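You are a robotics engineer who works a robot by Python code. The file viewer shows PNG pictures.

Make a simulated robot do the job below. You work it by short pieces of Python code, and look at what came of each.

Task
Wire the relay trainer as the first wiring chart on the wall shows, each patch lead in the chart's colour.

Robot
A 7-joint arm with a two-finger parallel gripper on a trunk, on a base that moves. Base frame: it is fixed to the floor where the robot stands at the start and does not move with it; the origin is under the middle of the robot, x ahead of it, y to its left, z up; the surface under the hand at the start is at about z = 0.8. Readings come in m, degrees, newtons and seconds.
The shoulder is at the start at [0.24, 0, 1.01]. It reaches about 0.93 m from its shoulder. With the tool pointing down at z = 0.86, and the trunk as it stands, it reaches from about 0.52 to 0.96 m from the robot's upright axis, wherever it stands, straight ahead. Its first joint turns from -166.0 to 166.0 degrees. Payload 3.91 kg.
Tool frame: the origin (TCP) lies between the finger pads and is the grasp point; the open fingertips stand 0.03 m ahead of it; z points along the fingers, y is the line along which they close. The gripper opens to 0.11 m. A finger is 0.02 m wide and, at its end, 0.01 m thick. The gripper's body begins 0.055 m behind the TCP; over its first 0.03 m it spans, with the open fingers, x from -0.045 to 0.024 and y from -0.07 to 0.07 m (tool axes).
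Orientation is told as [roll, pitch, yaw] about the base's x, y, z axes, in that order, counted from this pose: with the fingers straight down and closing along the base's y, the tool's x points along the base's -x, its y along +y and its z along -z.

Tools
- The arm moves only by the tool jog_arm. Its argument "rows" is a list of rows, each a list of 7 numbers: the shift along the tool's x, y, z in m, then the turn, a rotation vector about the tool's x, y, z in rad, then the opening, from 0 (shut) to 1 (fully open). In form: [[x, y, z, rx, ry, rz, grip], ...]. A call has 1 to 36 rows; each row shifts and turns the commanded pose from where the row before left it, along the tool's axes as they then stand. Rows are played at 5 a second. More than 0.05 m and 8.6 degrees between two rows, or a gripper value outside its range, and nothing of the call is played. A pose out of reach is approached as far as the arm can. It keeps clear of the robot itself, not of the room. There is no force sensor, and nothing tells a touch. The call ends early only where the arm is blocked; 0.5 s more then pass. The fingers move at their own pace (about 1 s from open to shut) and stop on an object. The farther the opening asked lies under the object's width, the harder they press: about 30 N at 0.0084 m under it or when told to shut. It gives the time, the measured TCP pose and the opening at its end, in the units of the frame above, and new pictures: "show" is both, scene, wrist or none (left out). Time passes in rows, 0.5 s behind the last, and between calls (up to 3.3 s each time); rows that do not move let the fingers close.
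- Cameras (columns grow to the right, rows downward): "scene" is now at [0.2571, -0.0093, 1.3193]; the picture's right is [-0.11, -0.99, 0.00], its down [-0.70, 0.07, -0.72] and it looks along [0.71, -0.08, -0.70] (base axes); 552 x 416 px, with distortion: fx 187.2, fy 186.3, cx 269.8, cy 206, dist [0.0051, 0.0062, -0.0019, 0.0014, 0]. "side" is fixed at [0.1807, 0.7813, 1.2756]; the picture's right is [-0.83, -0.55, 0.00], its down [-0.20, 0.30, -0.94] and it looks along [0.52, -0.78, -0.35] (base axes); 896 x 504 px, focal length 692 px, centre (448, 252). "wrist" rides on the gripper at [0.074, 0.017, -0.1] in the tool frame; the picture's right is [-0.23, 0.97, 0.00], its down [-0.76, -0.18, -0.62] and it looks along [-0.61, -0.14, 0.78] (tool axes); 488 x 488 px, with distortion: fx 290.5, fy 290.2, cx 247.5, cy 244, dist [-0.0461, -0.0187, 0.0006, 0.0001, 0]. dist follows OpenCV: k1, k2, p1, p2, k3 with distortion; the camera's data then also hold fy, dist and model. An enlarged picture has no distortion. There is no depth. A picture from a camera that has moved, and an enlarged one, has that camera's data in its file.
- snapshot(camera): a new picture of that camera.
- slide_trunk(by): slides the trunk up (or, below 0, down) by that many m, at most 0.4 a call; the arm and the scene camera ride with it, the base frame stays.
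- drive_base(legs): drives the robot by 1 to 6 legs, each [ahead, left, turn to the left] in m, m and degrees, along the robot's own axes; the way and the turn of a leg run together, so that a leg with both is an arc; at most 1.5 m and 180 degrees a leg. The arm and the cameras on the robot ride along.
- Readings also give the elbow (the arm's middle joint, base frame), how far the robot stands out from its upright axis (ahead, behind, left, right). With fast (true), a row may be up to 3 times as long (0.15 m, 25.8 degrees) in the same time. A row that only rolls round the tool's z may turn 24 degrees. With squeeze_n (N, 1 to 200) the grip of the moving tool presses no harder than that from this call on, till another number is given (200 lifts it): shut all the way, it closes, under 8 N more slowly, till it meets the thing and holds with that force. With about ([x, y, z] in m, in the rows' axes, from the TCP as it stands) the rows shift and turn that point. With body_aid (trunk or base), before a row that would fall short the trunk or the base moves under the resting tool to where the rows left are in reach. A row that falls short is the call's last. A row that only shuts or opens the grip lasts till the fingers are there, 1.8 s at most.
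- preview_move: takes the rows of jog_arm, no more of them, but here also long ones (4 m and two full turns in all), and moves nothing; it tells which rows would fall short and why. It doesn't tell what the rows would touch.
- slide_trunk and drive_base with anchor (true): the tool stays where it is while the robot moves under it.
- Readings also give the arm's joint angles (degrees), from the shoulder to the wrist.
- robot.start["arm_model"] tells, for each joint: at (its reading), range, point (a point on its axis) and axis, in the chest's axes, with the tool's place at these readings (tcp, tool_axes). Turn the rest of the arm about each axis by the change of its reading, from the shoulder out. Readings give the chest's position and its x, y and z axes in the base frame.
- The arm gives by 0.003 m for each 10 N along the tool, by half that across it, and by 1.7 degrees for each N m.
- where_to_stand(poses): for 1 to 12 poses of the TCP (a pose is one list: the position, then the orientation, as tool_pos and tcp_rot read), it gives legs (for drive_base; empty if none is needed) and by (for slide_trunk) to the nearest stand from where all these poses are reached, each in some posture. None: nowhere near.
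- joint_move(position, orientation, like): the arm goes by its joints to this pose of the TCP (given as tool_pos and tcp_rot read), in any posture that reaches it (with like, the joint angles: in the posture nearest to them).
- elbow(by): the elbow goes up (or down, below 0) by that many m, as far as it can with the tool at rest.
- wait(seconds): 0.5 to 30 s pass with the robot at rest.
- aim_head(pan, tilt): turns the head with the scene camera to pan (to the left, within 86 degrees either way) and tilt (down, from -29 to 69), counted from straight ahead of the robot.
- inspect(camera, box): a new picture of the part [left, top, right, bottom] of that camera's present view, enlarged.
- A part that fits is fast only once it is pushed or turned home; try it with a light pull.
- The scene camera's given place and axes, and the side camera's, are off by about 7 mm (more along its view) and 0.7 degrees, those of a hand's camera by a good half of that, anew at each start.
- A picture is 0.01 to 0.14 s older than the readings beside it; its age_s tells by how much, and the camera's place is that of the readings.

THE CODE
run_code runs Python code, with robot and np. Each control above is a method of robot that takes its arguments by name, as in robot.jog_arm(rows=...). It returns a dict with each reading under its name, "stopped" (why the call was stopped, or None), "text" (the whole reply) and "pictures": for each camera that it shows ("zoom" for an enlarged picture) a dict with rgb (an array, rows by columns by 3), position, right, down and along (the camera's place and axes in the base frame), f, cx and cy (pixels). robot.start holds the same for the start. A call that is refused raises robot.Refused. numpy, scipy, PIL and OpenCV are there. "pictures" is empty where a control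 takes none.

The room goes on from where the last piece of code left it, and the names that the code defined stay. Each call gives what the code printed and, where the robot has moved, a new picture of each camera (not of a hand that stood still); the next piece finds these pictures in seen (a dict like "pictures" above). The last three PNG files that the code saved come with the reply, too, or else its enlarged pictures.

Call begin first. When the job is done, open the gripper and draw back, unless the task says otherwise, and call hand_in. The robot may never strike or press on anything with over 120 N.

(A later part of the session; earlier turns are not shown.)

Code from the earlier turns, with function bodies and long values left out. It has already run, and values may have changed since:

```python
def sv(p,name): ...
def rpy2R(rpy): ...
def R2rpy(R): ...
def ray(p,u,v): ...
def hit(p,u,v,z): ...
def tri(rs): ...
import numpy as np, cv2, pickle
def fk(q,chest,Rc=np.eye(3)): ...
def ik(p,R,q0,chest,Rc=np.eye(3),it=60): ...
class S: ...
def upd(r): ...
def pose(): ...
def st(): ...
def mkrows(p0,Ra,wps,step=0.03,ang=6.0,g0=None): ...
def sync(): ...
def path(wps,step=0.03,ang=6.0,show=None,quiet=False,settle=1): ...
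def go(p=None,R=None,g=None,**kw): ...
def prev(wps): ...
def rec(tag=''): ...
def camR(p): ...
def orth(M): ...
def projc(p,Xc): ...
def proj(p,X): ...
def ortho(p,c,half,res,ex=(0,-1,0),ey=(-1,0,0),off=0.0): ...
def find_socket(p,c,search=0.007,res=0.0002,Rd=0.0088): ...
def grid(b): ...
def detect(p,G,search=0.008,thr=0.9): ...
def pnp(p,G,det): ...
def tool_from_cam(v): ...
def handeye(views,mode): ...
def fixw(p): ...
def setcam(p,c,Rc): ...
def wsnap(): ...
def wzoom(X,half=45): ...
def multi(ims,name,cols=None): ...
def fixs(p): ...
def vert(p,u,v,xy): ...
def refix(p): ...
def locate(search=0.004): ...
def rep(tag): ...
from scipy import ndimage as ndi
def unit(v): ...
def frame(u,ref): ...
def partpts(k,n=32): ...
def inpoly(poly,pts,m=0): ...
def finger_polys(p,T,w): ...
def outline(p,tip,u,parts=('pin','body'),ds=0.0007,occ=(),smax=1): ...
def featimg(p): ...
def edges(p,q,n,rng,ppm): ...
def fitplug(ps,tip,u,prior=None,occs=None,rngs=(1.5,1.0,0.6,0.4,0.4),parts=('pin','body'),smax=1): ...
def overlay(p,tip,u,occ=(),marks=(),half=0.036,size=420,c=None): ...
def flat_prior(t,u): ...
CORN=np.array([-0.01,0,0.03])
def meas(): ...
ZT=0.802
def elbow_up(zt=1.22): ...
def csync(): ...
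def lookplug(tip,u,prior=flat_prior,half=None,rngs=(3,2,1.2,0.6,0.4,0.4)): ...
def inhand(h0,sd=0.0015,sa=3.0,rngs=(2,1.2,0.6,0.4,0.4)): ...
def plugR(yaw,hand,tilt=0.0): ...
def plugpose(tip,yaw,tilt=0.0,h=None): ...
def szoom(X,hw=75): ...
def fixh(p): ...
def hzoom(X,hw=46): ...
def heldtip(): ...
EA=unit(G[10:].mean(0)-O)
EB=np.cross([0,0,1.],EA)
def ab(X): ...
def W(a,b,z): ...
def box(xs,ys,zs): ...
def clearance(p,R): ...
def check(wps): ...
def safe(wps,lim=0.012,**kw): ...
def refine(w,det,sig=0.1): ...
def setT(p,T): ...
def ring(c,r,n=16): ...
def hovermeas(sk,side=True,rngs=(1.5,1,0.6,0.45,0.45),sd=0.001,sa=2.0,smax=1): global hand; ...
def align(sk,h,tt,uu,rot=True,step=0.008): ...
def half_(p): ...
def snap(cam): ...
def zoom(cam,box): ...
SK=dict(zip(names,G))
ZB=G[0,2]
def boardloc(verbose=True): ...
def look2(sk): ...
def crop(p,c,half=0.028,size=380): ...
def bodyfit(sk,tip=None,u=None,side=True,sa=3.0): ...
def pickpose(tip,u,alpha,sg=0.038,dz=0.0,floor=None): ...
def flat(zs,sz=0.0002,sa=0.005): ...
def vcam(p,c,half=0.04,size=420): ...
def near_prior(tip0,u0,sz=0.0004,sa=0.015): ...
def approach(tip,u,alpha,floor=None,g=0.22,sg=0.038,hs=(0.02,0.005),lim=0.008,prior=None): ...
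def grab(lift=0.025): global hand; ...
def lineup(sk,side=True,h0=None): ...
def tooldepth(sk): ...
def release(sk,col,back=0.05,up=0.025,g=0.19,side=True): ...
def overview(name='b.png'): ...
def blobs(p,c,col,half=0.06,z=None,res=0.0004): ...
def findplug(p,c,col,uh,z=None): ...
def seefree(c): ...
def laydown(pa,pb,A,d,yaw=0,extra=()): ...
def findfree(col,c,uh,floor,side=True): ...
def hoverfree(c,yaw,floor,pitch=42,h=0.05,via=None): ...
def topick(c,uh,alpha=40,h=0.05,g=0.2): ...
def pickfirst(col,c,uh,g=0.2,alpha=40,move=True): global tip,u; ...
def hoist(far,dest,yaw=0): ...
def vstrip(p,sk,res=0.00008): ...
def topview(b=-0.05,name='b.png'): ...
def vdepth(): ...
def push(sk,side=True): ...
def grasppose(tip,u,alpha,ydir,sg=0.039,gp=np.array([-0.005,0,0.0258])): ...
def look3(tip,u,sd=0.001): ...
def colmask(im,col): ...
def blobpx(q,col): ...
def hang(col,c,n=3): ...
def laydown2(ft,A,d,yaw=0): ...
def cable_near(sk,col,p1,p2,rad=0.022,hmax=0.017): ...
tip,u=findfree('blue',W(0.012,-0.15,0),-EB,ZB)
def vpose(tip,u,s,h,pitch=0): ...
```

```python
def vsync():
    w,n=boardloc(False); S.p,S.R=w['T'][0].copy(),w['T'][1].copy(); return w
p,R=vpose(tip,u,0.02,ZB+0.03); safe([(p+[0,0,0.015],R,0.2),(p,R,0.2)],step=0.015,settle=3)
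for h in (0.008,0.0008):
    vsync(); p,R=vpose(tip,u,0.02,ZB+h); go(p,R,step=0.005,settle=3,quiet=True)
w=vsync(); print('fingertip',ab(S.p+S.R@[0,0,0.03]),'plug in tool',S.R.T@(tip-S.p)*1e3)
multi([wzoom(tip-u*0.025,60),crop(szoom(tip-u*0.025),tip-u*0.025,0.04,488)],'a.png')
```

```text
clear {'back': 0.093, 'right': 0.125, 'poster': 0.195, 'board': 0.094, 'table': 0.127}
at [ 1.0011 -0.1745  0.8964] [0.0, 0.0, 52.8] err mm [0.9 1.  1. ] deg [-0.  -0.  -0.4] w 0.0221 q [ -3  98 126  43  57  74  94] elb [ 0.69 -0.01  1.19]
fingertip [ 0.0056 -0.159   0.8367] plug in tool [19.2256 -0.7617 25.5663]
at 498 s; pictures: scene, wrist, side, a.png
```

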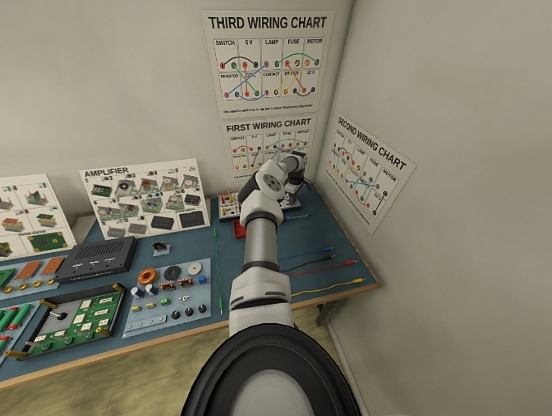

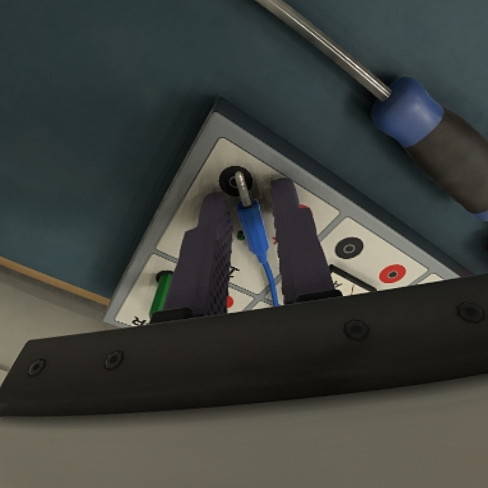

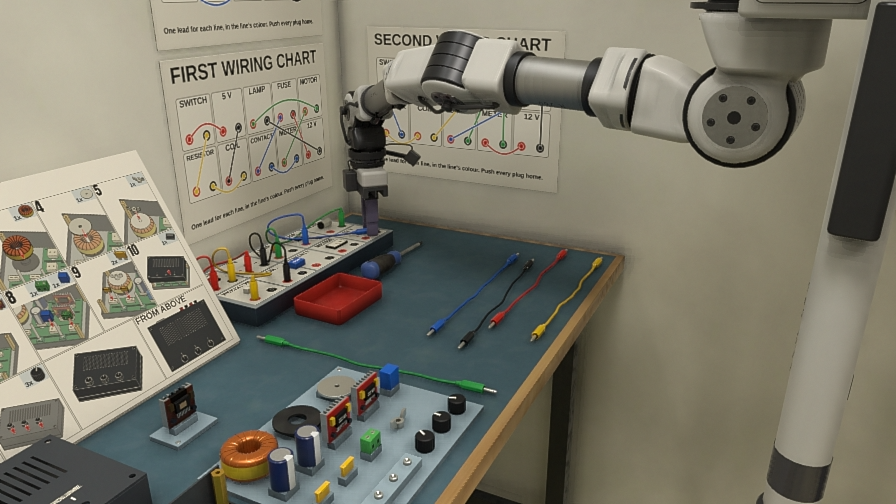

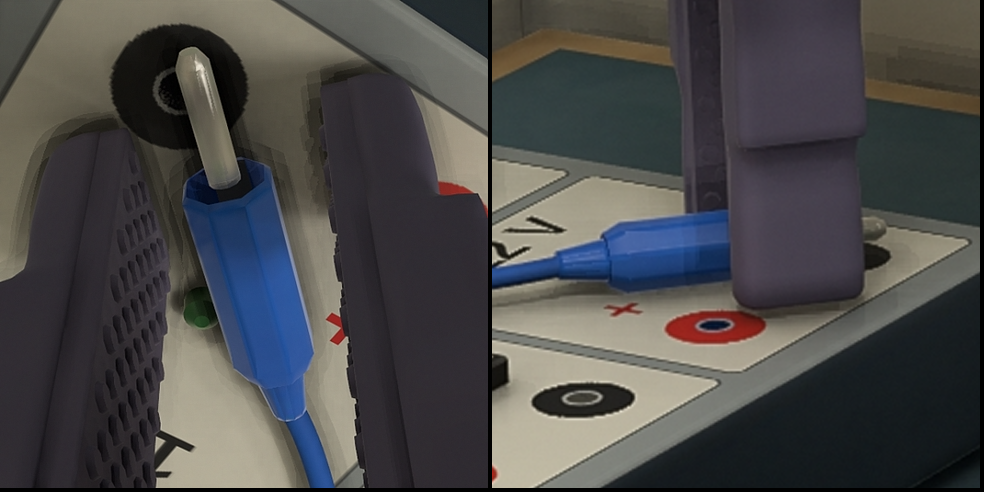

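```python
go(g=0.0,settle=1,quiet=True); print(S.last['grip_width'])
p3,R3=vpose(W(0.006,-0.185,0.841),unit(-EB+0.2*EA),0.0192,ZB+0.0015)
safe([(S.p+[0,0,0.008],None),(p3+[0,0,0.008],R3),(p3,R3)],step=0.005,ang=5,settle=2)
go(g=0.2,settle=2,quiet=True); go(S.p+[0,0,0.05],step=0.012,settle=1,quiet=True)
hoverfree(W(0.003,-0.145,0),97,ZB,via=[])
tip,u=findfree('blue',W(0.003,-0.152,0),-EB,ZB); print(ab(tip))
```

```text
0.0099
clear {'back': 0.112, 'right': 0.078, 'poster': 0.329, 'board': 0.087, 'table': 0.12}
at [ 0.996  -0.1819  0.8664] [0.0, 0.0, 108.3] err mm [-0.7  1.3 -0.5] deg [ 0. -0. -0.] w 0.0099 q [ -2  95 124  42  61  72  38] elb [ 0.69 -0.02  1.17]
clear {'back': 0.115, 'right': 0.089, 'poster': 0.189, 'board': 0.09, 'table': 0.123}
at [ 0.9929 -0.1493  0.9139] [-0.2, 42.0, 97.0] err mm [-0.4  0.3 -0.5] deg [ 0.  -0.1  0.1] w 0.0328 q [-30  87 101  63  49  56  65] elb [0.66 0.15 1.13]
elbow [0.668 0.124 1.198]
blob [ 0.9893 -0.1778  0.8424] [-0.3223 -0.9466 -0.    ] 341 off [-6. -9.]
  hyp 0 [ 0.9785 -0.2074  0.8409] [-0.3504 -0.9366  0.0015] [(124, 129)] [(88, 128), (128, 139)]
  hyp 10.5 [ 0.9793 -0.2077  0.8371] [-0.3116 -0.9355 -0.1669] [(99, 126)] [(99, 127), (38, 135)]
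[-0.0188 -0.188   0.8409]
at 509 s; pictures: scene, wrist, side, a.png
```

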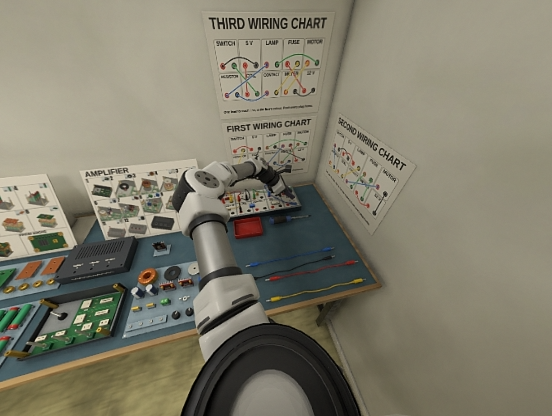

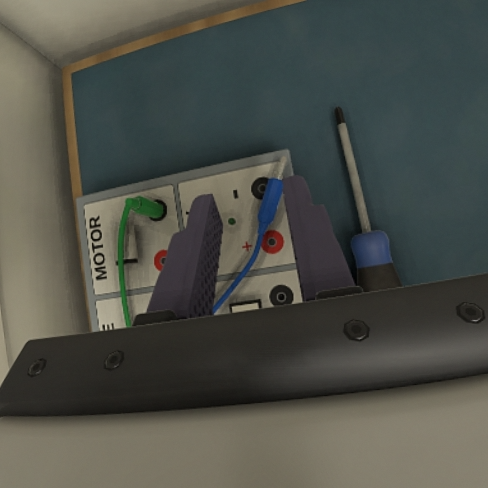

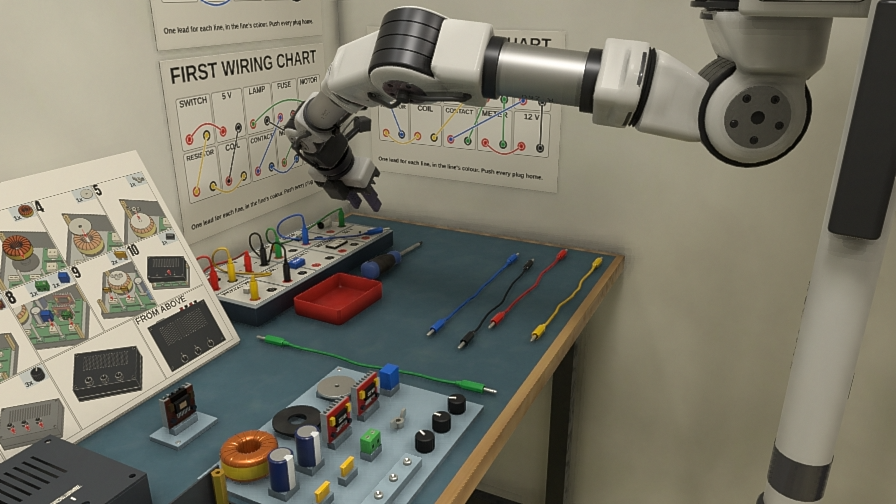

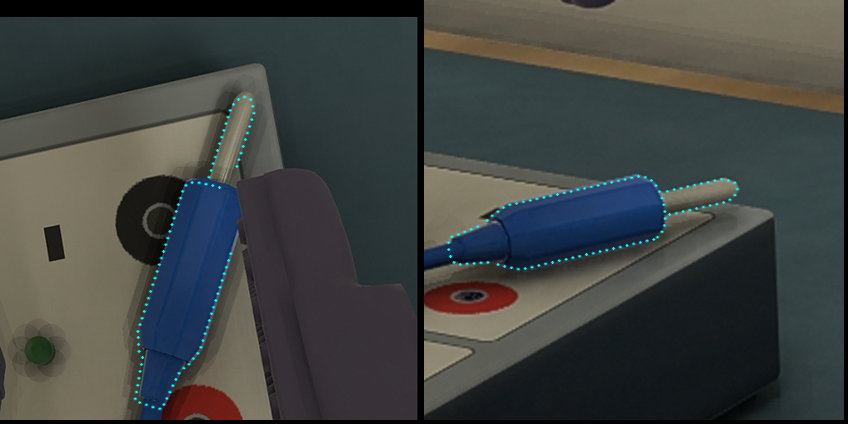

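```python
def drive(dx):
    r=upd(robot.drive_base(legs=[[dx,0,0]],anchor=True)); upd(robot.wait(seconds=0.5)); csync(); print('base',r['robot x, y, heading'],r['stopped'])
drive(0.055)
tip,u=approach(tip,u,45,floor=ZB,sg=0.039,hs=(0.035,0.006)); ov=S.ov[-1:]
ov.append(crop(szoom(tip-u*0.08),tip-u*0.08,0.09,420))
ov.append(grab()); multi(ov,'c.png')
```

```text
base [0.1449, 0.003, 0.3] None
plug tip [ 0.9791 -0.2081  0.8408] u [-0.348  -0.9375  0.0058] inl [(150, 152)] moved [ 0.6 -0.7 -0.2]
plug tip [ 0.9776 -0.2075  0.8412] u [-0.3439 -0.939   0.008 ] inl [(138, 152)] moved [-1.5  0.6  0.5]
plug tip [ 0.9789 -0.2075  0.8414] u [-0.3445 -0.9387  0.0098] inl [(136, 150)] moved [1.3 0.  0.1]
corner [ 0.9913 -0.1705  0.835 ] grasp pt in tool [-5.  -1.1 26.5] elbow [0.7297, 0.1024, 1.1354]
width 0.0098
in hand tip [22.0904  1.2374 53.3644] u [0.7115 0.023  0.7023] alpha 45.4 grasp pt [-4.9464  0.3631 26.6764] [(83, 87)]
at 519 s; pictures: scene, wrist, side, c.png
```

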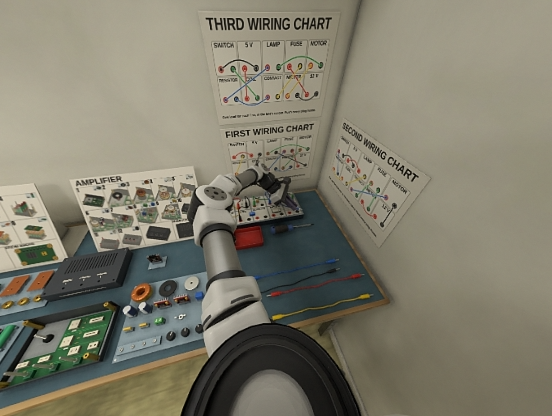

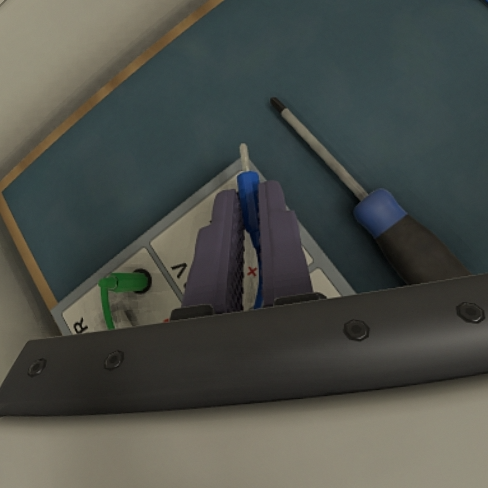

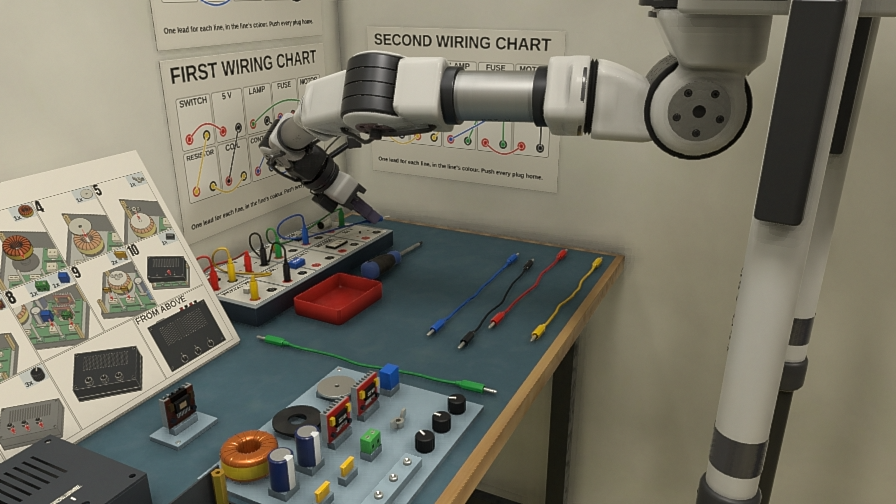

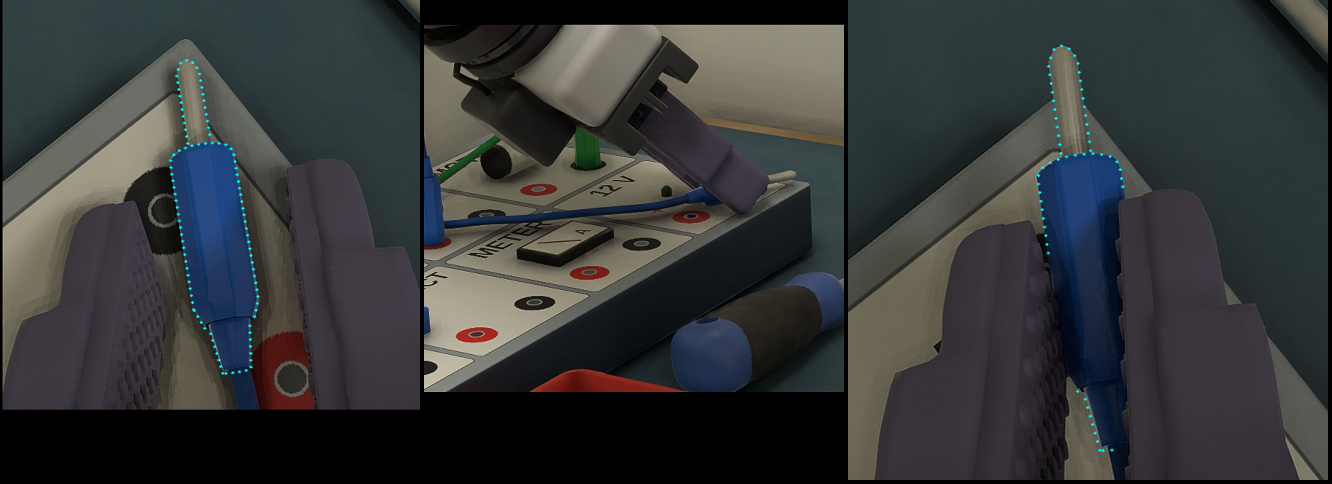

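```python
safe([(S.p+[0,0.008,0.02],None),plugpose(W(-0.02,-0.125,0.88),40),plugpose(W(-0.04,-0.06,0.865),15),plugpose(W(-0.02,0.01,0.862),7),plugpose(SK['F4']+[0,0,0.025],7)],step=0.012,ang=4,settle=3)
elbow_up(1.24); overview(); lineup('F4')
```

```text
clear {'back': 0.056, 'right': 0.079, 'poster': 0.171, 'board': 0.061, 'table': 0.094}
at [ 0.9481 -0.0034  0.9119] [-1.6, -45.4, 8.5] err mm [-1.4 -0.9 -1.7] deg [ 0.2 -0.   0.4] w 0.0098 q [-50 107 114 119 139  56  79] elb [0.63 0.25 1.22]
  sockets ['F3', 'F4', 'F5', 'B5', 'B7', 'F1', 'F6', 'F7'] corr mm [-0.2 -0.9  0.1] maxres 1.6
  tip-socket mm [-2.73 -1.41 23.68] tilt deg [-3.2 -0.6] inl [(78, 88), (61, 75)] hand tip [23.5  0.9 52.3] alpha 48.7
  sockets ['F3', 'F4', 'F5', 'B5', 'B7', 'F6', 'F7'] corr mm [0.5 0.1 0.4] maxres 1.5
  tip-socket mm [-2.86 -1.63  8.13] tilt deg [ 0.4 -0.2] inl [(81, 88), (69, 73)] hand tip [23.6  0.9 52.2] alpha 48.2
  sockets ['F3', 'F5', 'B5', 'F4', 'F6', 'F7'] corr mm [ 0.6 -0.5  0.6] maxres 5.6
  tip-socket mm [1.15 1.56 3.71] tilt deg [ 0.5 -0. ] inl [(77, 87), (71, 73)] hand tip [23.5  1.  52.2] alpha 48.0
  sockets ['F3', 'F5', 'B5', 'F6', 'F7'] corr mm [ 0.1 -0.3  0.3] maxres 2.2
  tip-socket mm [ 0.97 -0.45  2.72] tilt deg [ 0.7 -0.2] inl [(80, 86), (73, 73)] hand tip [23.5  0.9 52.1] alpha 47.8
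  sockets ['F3', 'F5', 'B5', 'F6', 'F7'] corr mm [ 0.6 -0.2 -0.1] maxres 1.7
  tip-socket mm [0.09 0.6  2.55] tilt deg [ 0.6 -0.1] inl [(74, 87), (68, 73)] hand tip [23.5  0.9 52.2] alpha 47.9
at 532 s; pictures: scene, wrist, side, b.png, a.png
```

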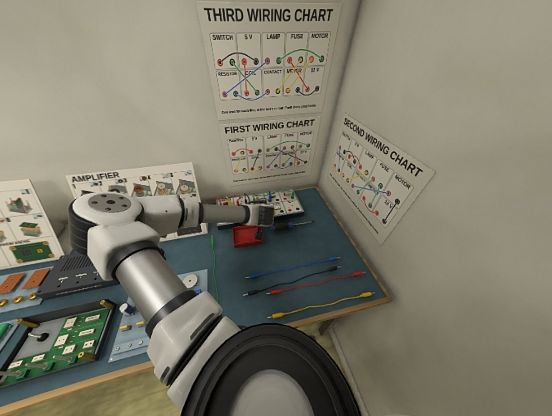

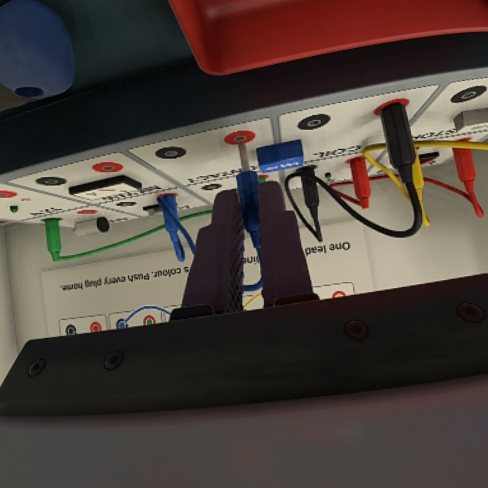

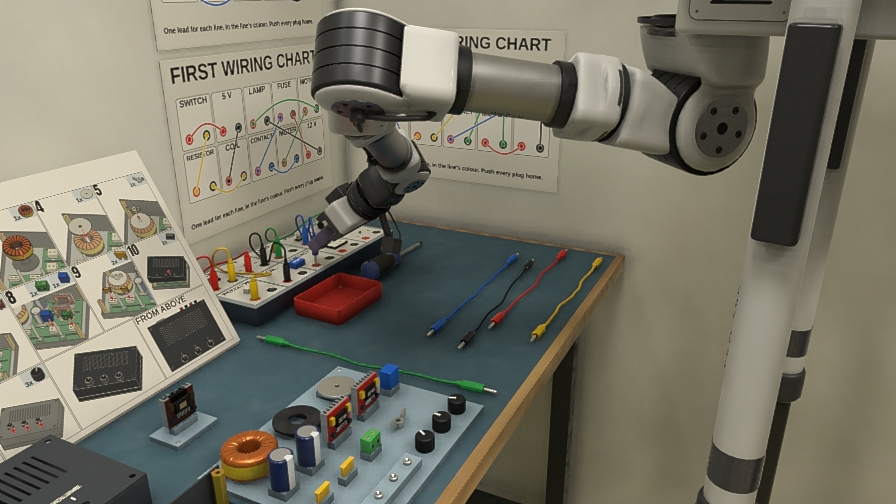

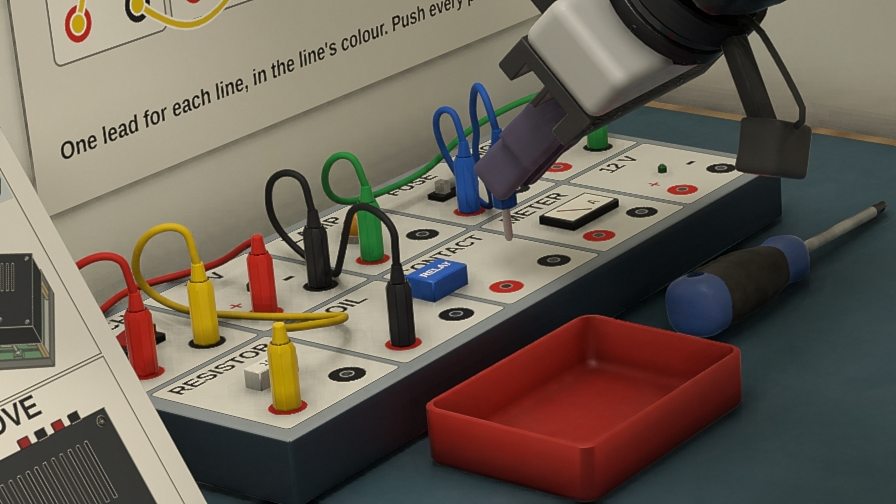

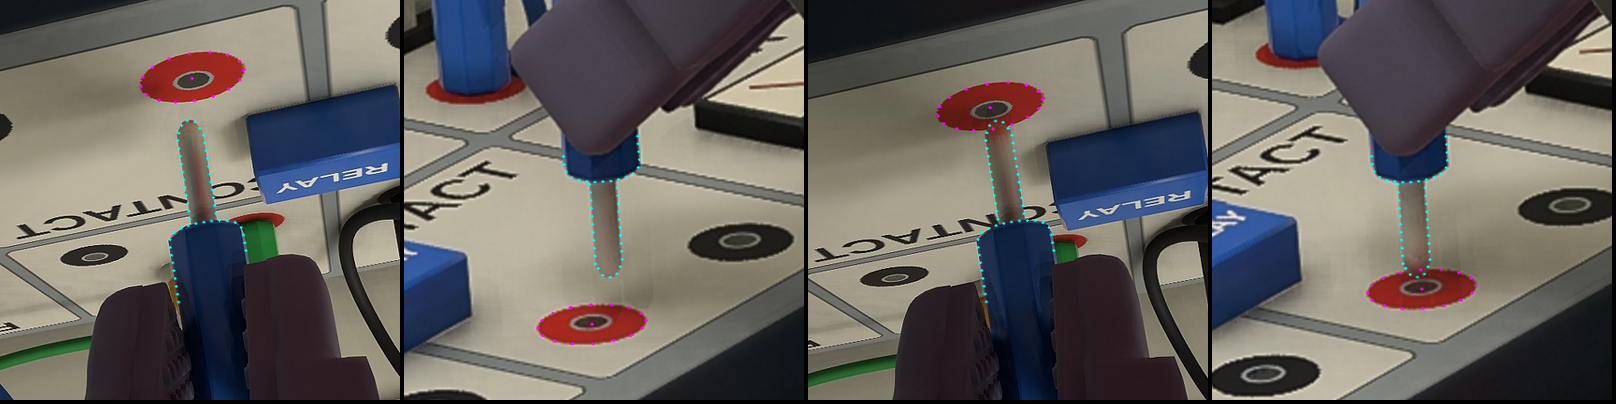

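```python
push('F4'); release('F4','blue'); multi([vstrip(szoom(SK[k]+[0,0,0.02]),k,0.00012) for k in ('B0','F4')],'a.png'); overview()
zg=szoom([0.73,0.17,0.805],135); sv(zg,'c.png')
```

```text
depths [4.8, 10.3, 17.6, 17.8] last cmd 25 under light pull 17.4
at [ 0.9107 -0.0079  0.9291] [-1.4, -48.5, 8.4] err mm [-0.5 -1.2  0.4] deg [0.2 0.  0.1] w 0.0208 q [-54 108 113 128 144  62  74] elb [0.62 0.26 1.24]
  depth mm 16.73 tilt [ 0.1 -0.5] [(101, 107), (101, 102)] tool says [-38.5  -4.1  41.6] cmd [-37.2  -4.1  41.1]
at 542 s; pictures: scene, wrist, side, a.png, b.png, c.png
```

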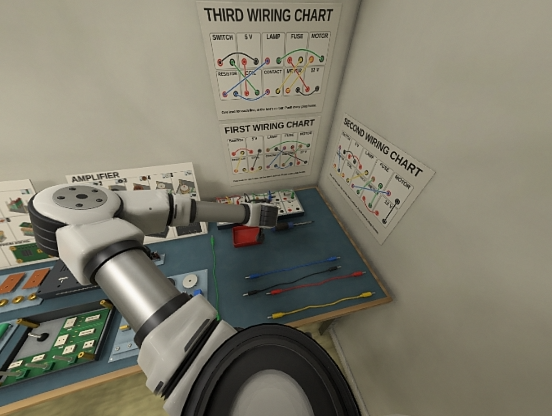

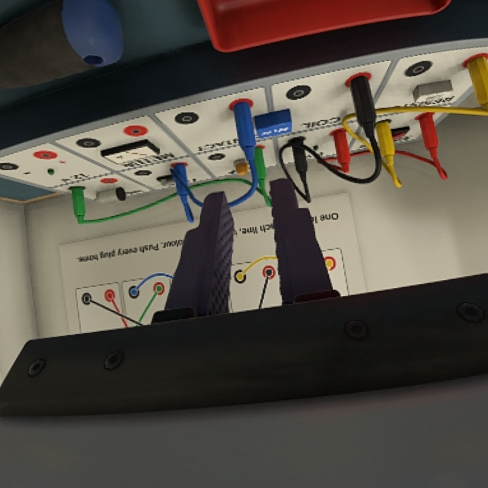

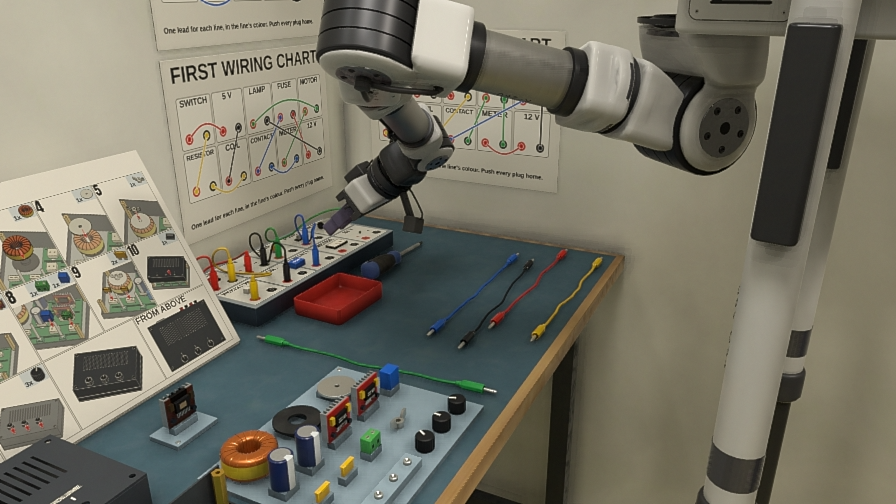

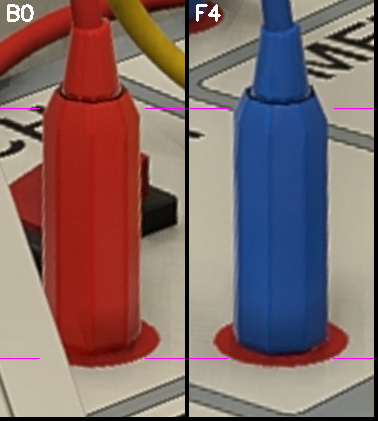

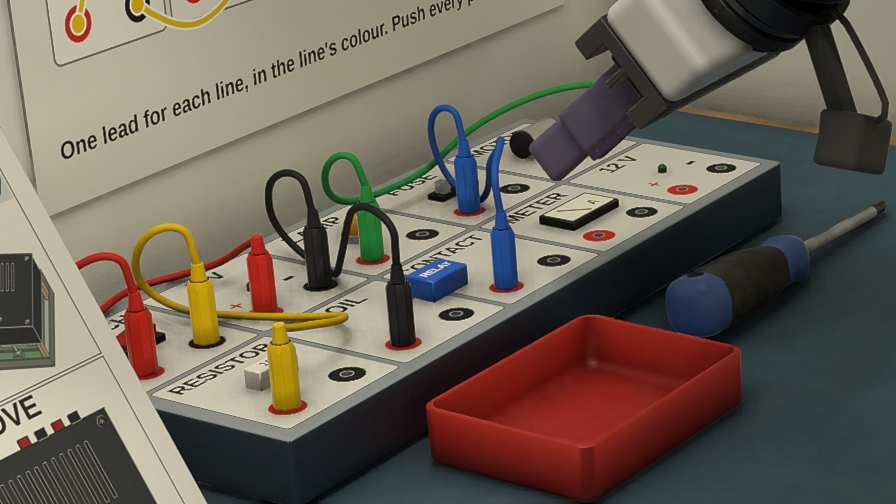

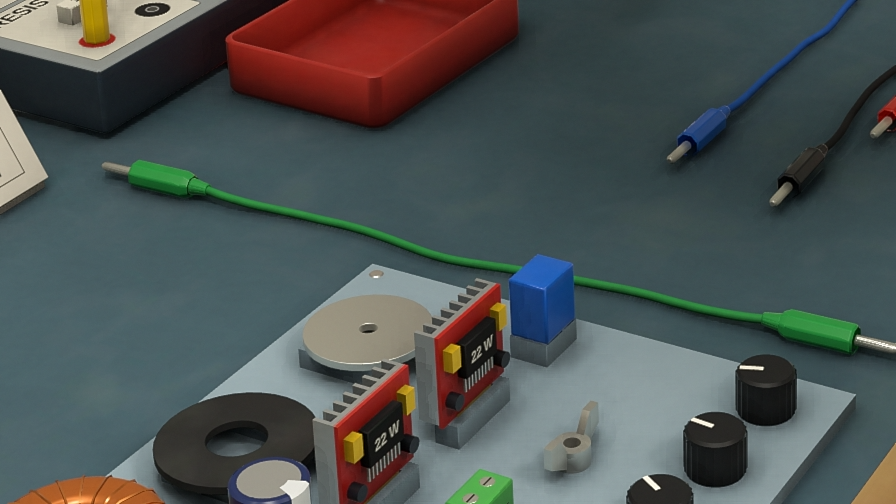

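```python
t_=hit(zg,103,165,0.8075); r_=hit(zg,193,186,0.8075); u_=unit(t_-r_); c_=t_-u_*0.032; print(t_,u_,np.linalg.norm(t_-r_),'far tail',hit(zg,765,319,0.8075))
p,R=pickpose(t_,u_,42,dz=0.05); p2,R2=pickpose(t_,u_,42); print(R2rpy(R))
wps=[(S.p+[-0.01,0,0.04],None,0.2),([0.85,0.03,1.0],rpy2R([0,0,55])),([0.83,0.1,0.99],rpy2R([0,15,120])),([0.82,0.14,0.95],rpy2R([0,35,170])),(p,R)]
print(prev(wps+[(p2,R2)]),check(wps+[(p2,R2)]))
```

```text
[0.9005 0.1983 0.8075] [0.9852 0.1713 0.    ] 0.04706003783366019 far tail [0.5945 0.1448 0.8075]
[   0.      48.    -170.134]
every row is in reach {'back': np.float64(0.23638591795530872), 'right': np.float64(0.3047925881914985), 'poster': np.float64(0.1205152121446761), 'board': np.float64(0.10664469900900683), 'table': np.float64(0.029666032648794194)}
at 542 s; pictures: scene, wrist, side
```

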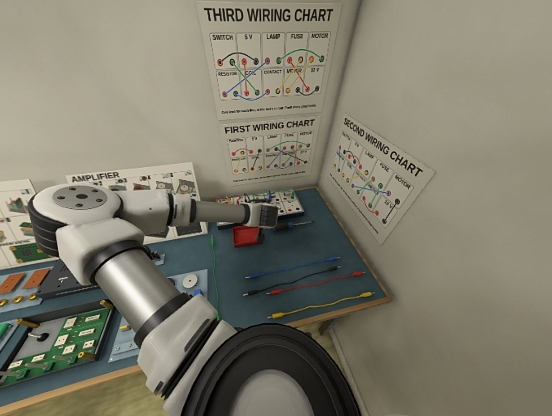

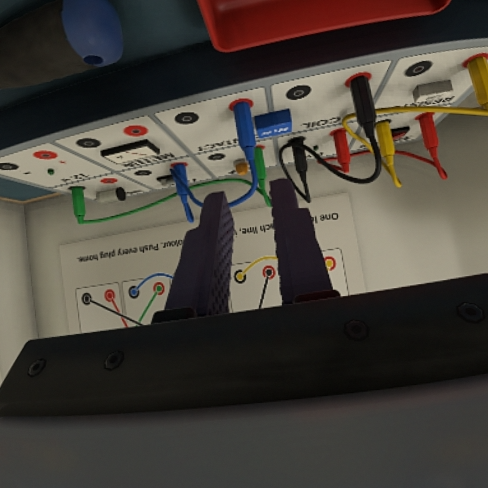

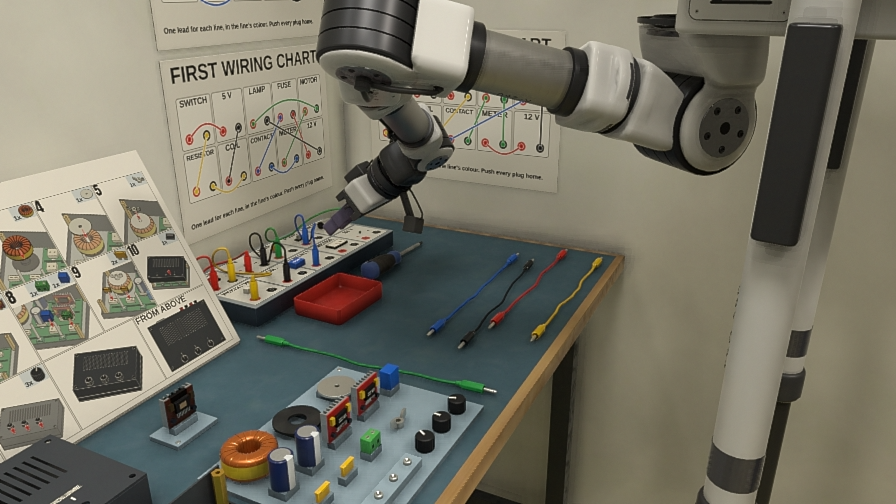

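```python
safe(wps[:3],step=0.03,ang=7,settle=1); elbow_up(1.22)
safe(wps[3:],step=0.02,ang=6,settle=3); elbow_up(1.18); st()
```

```text
clear {'back': 0.236, 'right': 0.305, 'poster': 0.166, 'board': 0.148, 'table': 0.117}
at [0.8312 0.0986 0.991 ] [0.1, 15.0, 119.8] err mm [ 1.2 -1.4  1. ] deg [-0.   0.1 -0.2] w 0.0208 q [-77 101  88 115  73  73  24] elb [0.5  0.34 1.2 ]
clear {'back': 0.255, 'right': 0.417, 'poster': 0.147, 'board': 0.136, 'table': 0.08}
at [0.8503 0.1897 0.8809] [0.1, 47.9, -170.3] err mm [2.6 0.6 2.6] deg [-0.1  0.1 -0.2] w 0.0208 q [-94  78 104 129 148  57 -60] elb [0.4  0.35 1.05]
elbow [0.435 0.356 1.171]
t 551.5 pos [0.8504, 0.1898, 0.8809] rot [0.0, 47.9, -170.4] w 0.0208 q [-86.6, 98.5, 114.9, 128.9, 153.5, 46.0, -84.6] elbow [0.4351, 0.3557, 1.1708] chest [0.2838, 0.001, 1.1338] stop None
at 552 s; pictures: scene, wrist, side
```

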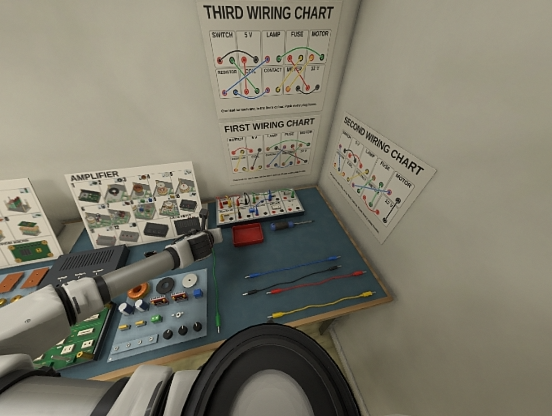

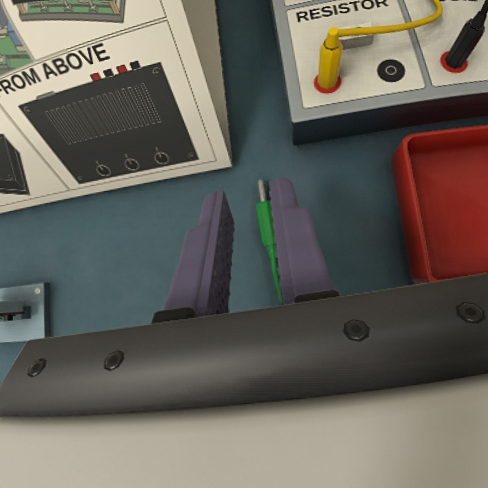

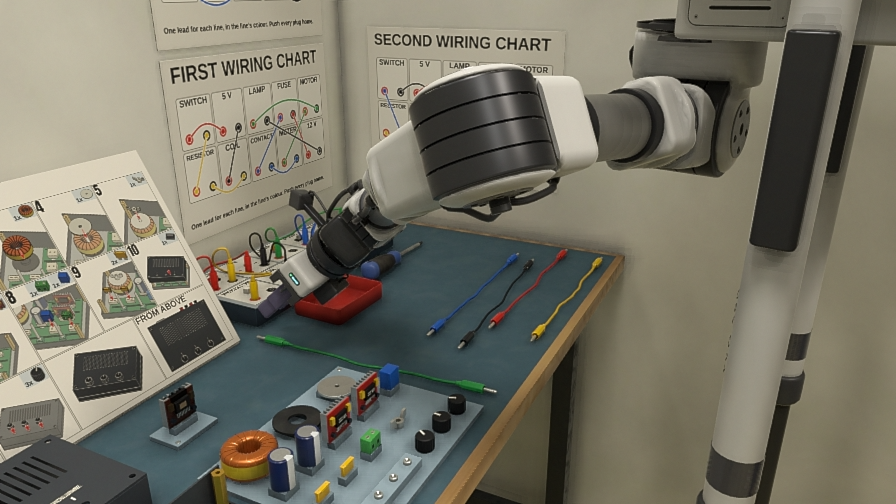

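```python
go(S.p+[0.001,-0.006,-0.005],settle=2)
sv(hzoom(W(0.04,-0.04,0.85),42),'b.png')
pickfirst('green',c_[:2],u_,alpha=42,move=False)
```

```text
at [0.85   0.185  0.8731] [0.0, 47.9, -170.4] err mm [ 1.3  1.9 -0.2] deg [-0.   0.1 -0.3] w 0.0208 q [-86  97 115 129 154  47 -85] elb [0.44 0.36 1.16]
blob [0.8717 0.1903 0.8075] [ 0.9855  0.1696 -0.    ] 364 off [ 3. -3.]
plug tip [0.9032 0.1944 0.8077] u [0.9856 0.1692 0.0047] inl [(145, 151)] moved [-0.1 -1.3  0.2]
plug tip [0.9031 0.1951 0.8076] u [0.9855 0.1696 0.0028] inl [(143, 150)] moved [-0.1  0.6 -0.1]
plug tip [0.9032 0.1957 0.8077] u [0.9854 0.1701 0.0034] inl [(140, 150)] moved [0.1 0.6 0. ]
corner [0.8653 0.1881 0.8015] grasp pt in tool [-5.1 -1.1 26.4] elbow [0.4416, 0.3591, 1.122]
q [-85.4, 91.1, 119.5, 125.8, 161.9, 47.7, -85.6]
width 0.0099
in hand tip [19.9901  0.1144 56.3391] u [ 0.689  -0.0013  0.7248] alpha 43.5 grasp pt [-6.19    0.1632 28.7964] [(82, 87)]
at 559 s; pictures: scene, wrist, side, b.png, c.png
```

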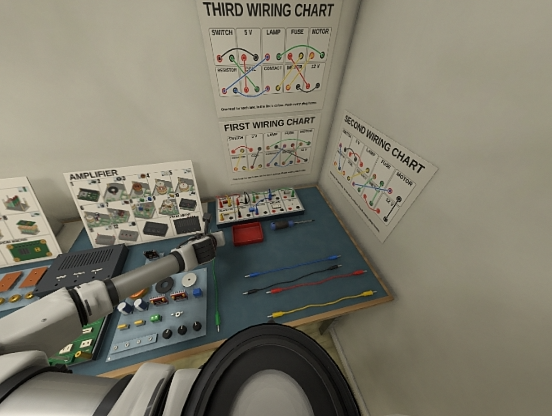

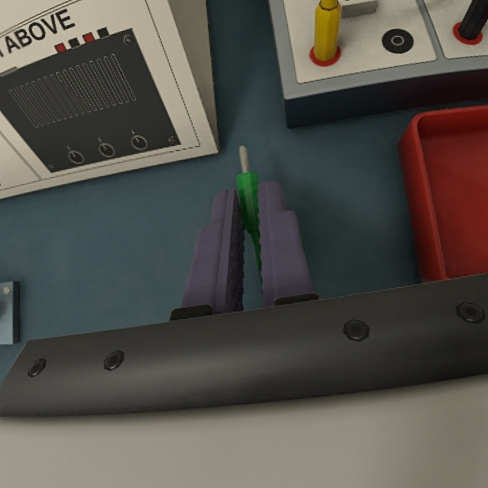

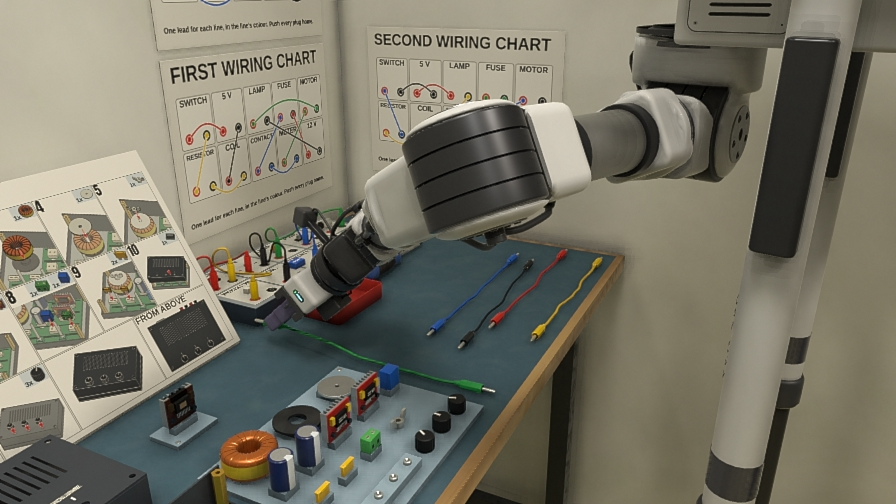

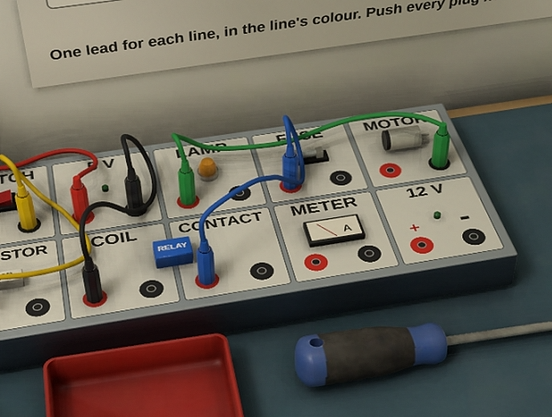

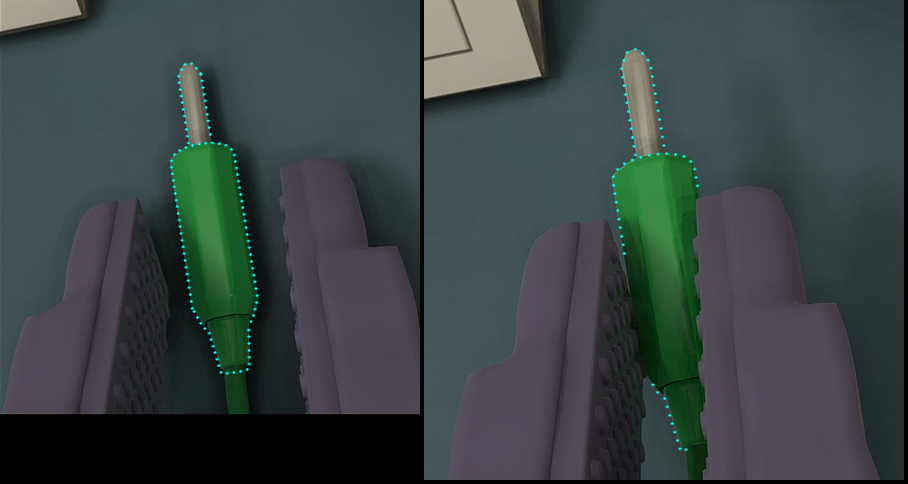

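```python
go(S.p+[0,0,-0.0235],step=0.006,settle=2,quiet=True); go(g=0.18,settle=2,quiet=True)
for k in range(3):
    p,R=meas(); c=p+R@CORN; print('corner',c)
    if c[2]<0.8006: break
    go(S.p+[0,0,0.8000-c[2]],settle=2,quiet=True)
tip,u,z,o=lookplug(tip,u,flat(ZT)); t,R=z['T']; S.h0=(R.T@(tip-t),R.T@u); print((S.h0[0]-S.h0[1]*0.038)*1e3, S.last['joint angles'])
multi([o,grab()],'c.png')
```

```text
corner [0.8658 0.1859 0.8021]
corner [0.8646 0.1875 0.8011]
corner [0.8647 0.1875 0.8011]
plug tip [0.9041 0.193  0.8077] u [0.9842 0.1768 0.0036] inl [(140, 150)] moved [ 1.  -2.7 -0. ]
[-3.7991  1.6128 26.7239] [-86.0, 90.2, 118.9, 125.9, 161.5, 47.9, -84.1]
width 0.0099
in hand tip [21.5869  1.3266 56.1379] u [0.6823 0.0305 0.7305] alpha 43.0 grasp pt [-4.3393  0.1682 28.3802] [(86, 88)]
at 566 s; pictures: scene, wrist, side, c.png
```

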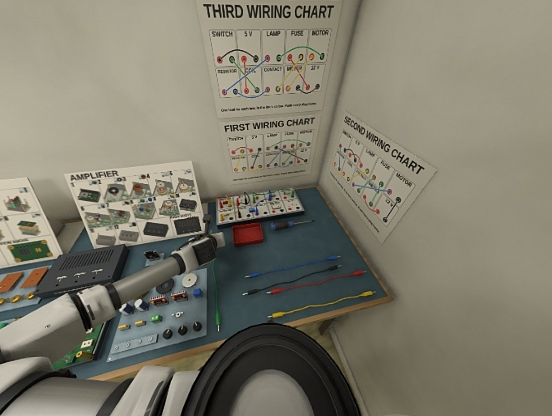

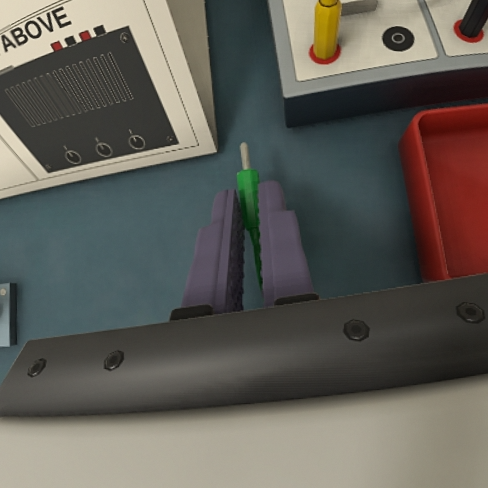

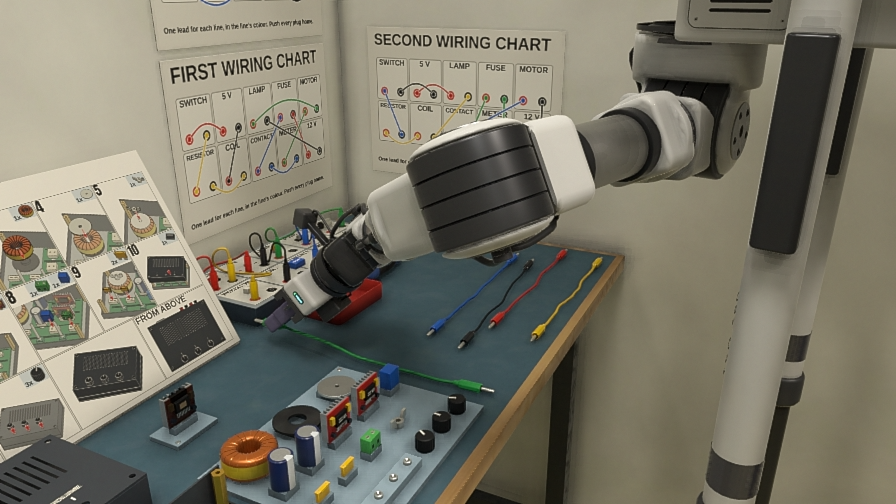

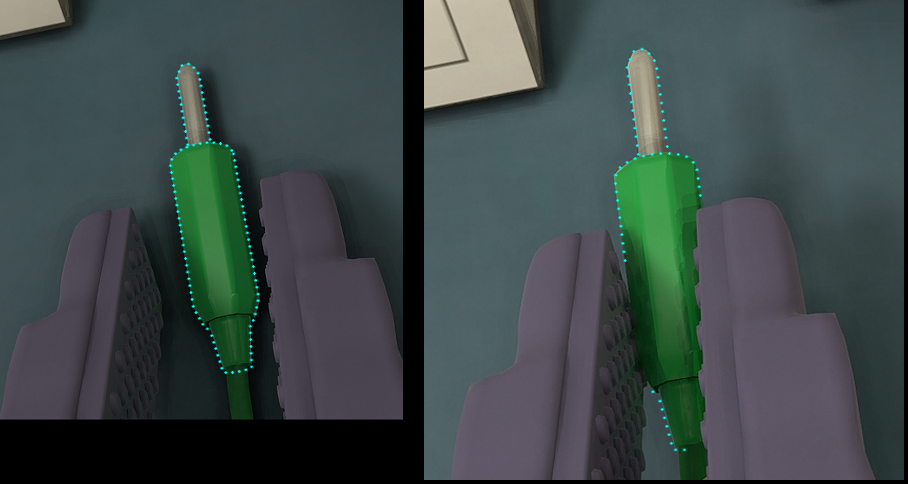

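```python
safe([([0.79,0.165,0.96],rpy2R([0,25,170])),([0.74,0.14,1.05],rpy2R([0,10,130])),([0.73,0.12,1.13],rpy2R([0,-5,80])),plugpose([0.80,0.0,1.10],30),plugpose([0.92,-0.165,1.09],7)],step=0.016,ang=5,settle=4)
upd(robot.wait(seconds=3))
ft=hang('green',[0.96,-0.165,0.90],n=2); print(ft-heldtip(),ab(ft))
```

```text
clear {'back': 0.289, 'right': 0.147, 'poster': 0.141, 'board': 0.129, 'table': 0.066}
at [ 0.8945 -0.165   1.1464] [-3.0, -43.4, 9.0] err mm [-3.1  2.4  0.6] deg [-0.4 -0.4 -0. ] w 0.0099 q [-37 110  76 116 109  90  91] elb [0.67 0.17 1.26]
[ 0.9835 -0.1623  0.9053] 0.0194
[ 0.9833 -0.1622  0.9052] 0.0192
[ 0.0655  0.0002 -0.217 ] [-0.0084 -0.1438  0.8732]
at 585 s; pictures: scene, wrist, side, a.png
```

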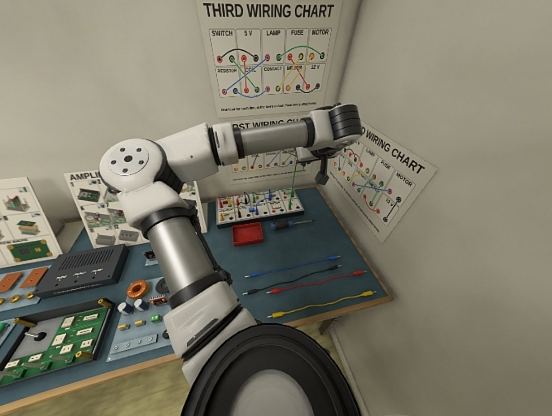

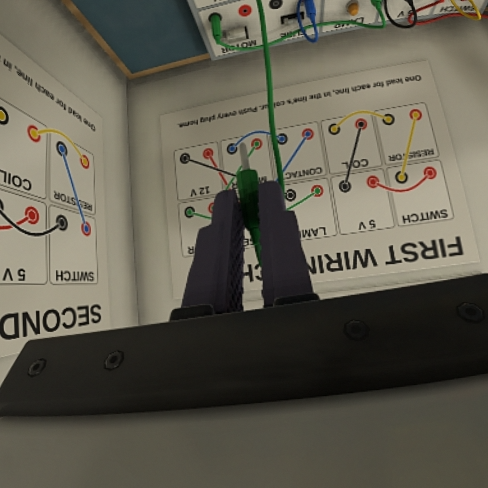

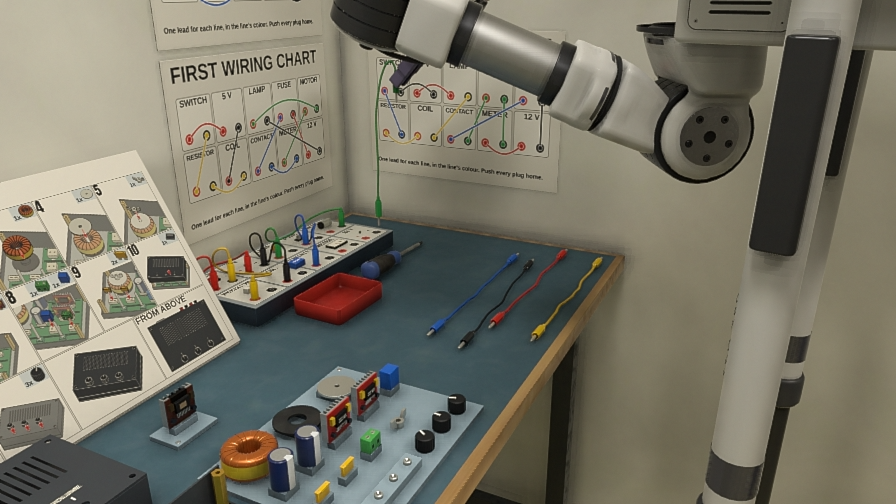

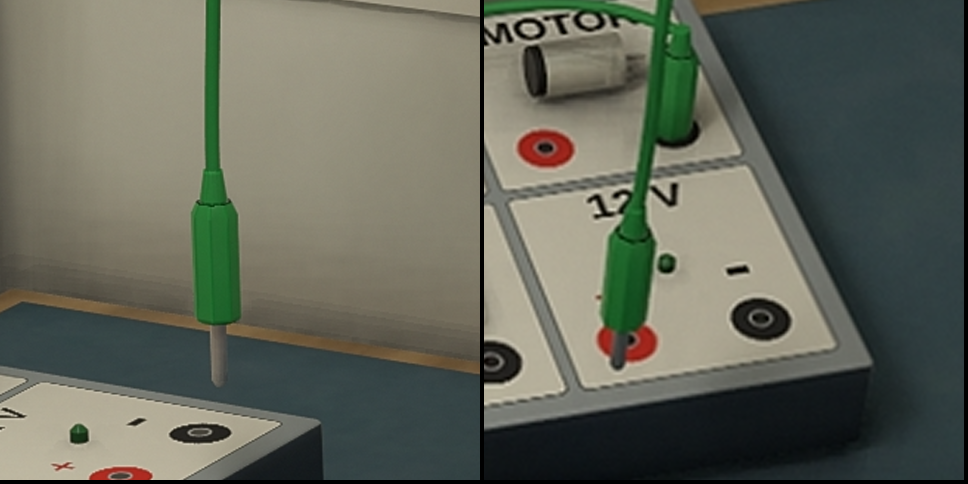

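```python
ft,e=tri([ray(S.fa,219,388),ray(S.fb,133,371)]); print(ft-heldtip(),e,ab(ft))
def standdown(ft,A,yaw=7):
    off=ft-heldtip(); Z=np.array([0,0,1.]); h=np.array(A)-off
    safe([plugpose(h+(ZB-ZT+0.015)*Z,yaw)],step=0.004,settle=2,quiet=True); upd(robot.wait(seconds=4))
    safe([plugpose(h+0.001*Z,yaw),plugpose(h+0.02*EA-0.004*Z,yaw)],step=0.004,settle=2,quiet=True)
standdown(ft,W(-0.035,-0.16,ZT))
a,b=seefree(W(-0.03,-0.16,0.84)); ov=[a,b]
safe([plugpose(W(-0.012,-0.128,0.975),7),plugpose(W(0.045,-0.122,0.905),7),plugpose(SK['B8']+[0,0,0.028],7)],step=0.008,ang=3,settle=3)
elbow_up(1.22)
a,b=seefree(W(-0.03,-0.16,0.84)); multi(ov+[a,b],'c.png')
overview()
```

```text
[ 0.0274  0.0251 -0.2189] [np.float64(0.0003513958650769048), np.float64(0.00035139586507666395)] [-0.0431 -0.1144  0.8713]
clear {'back': 0.137, 'right': 0.11, 'poster': 0.291, 'board': 0.096, 'table': 0.116}
at [ 1.0482 -0.1419  0.9204] [-2.9, -43.3, 9.0] err mm [0.8 1.3 1.2] deg [-0.3 -0.3  0. ] w 0.0099 q [-29  93 101  92 131  66  96] elb [0.71 0.15 1.14]
elbow [0.715 0.111 1.222]
at 603 s; pictures: scene, wrist, side, c.png, b.png
```

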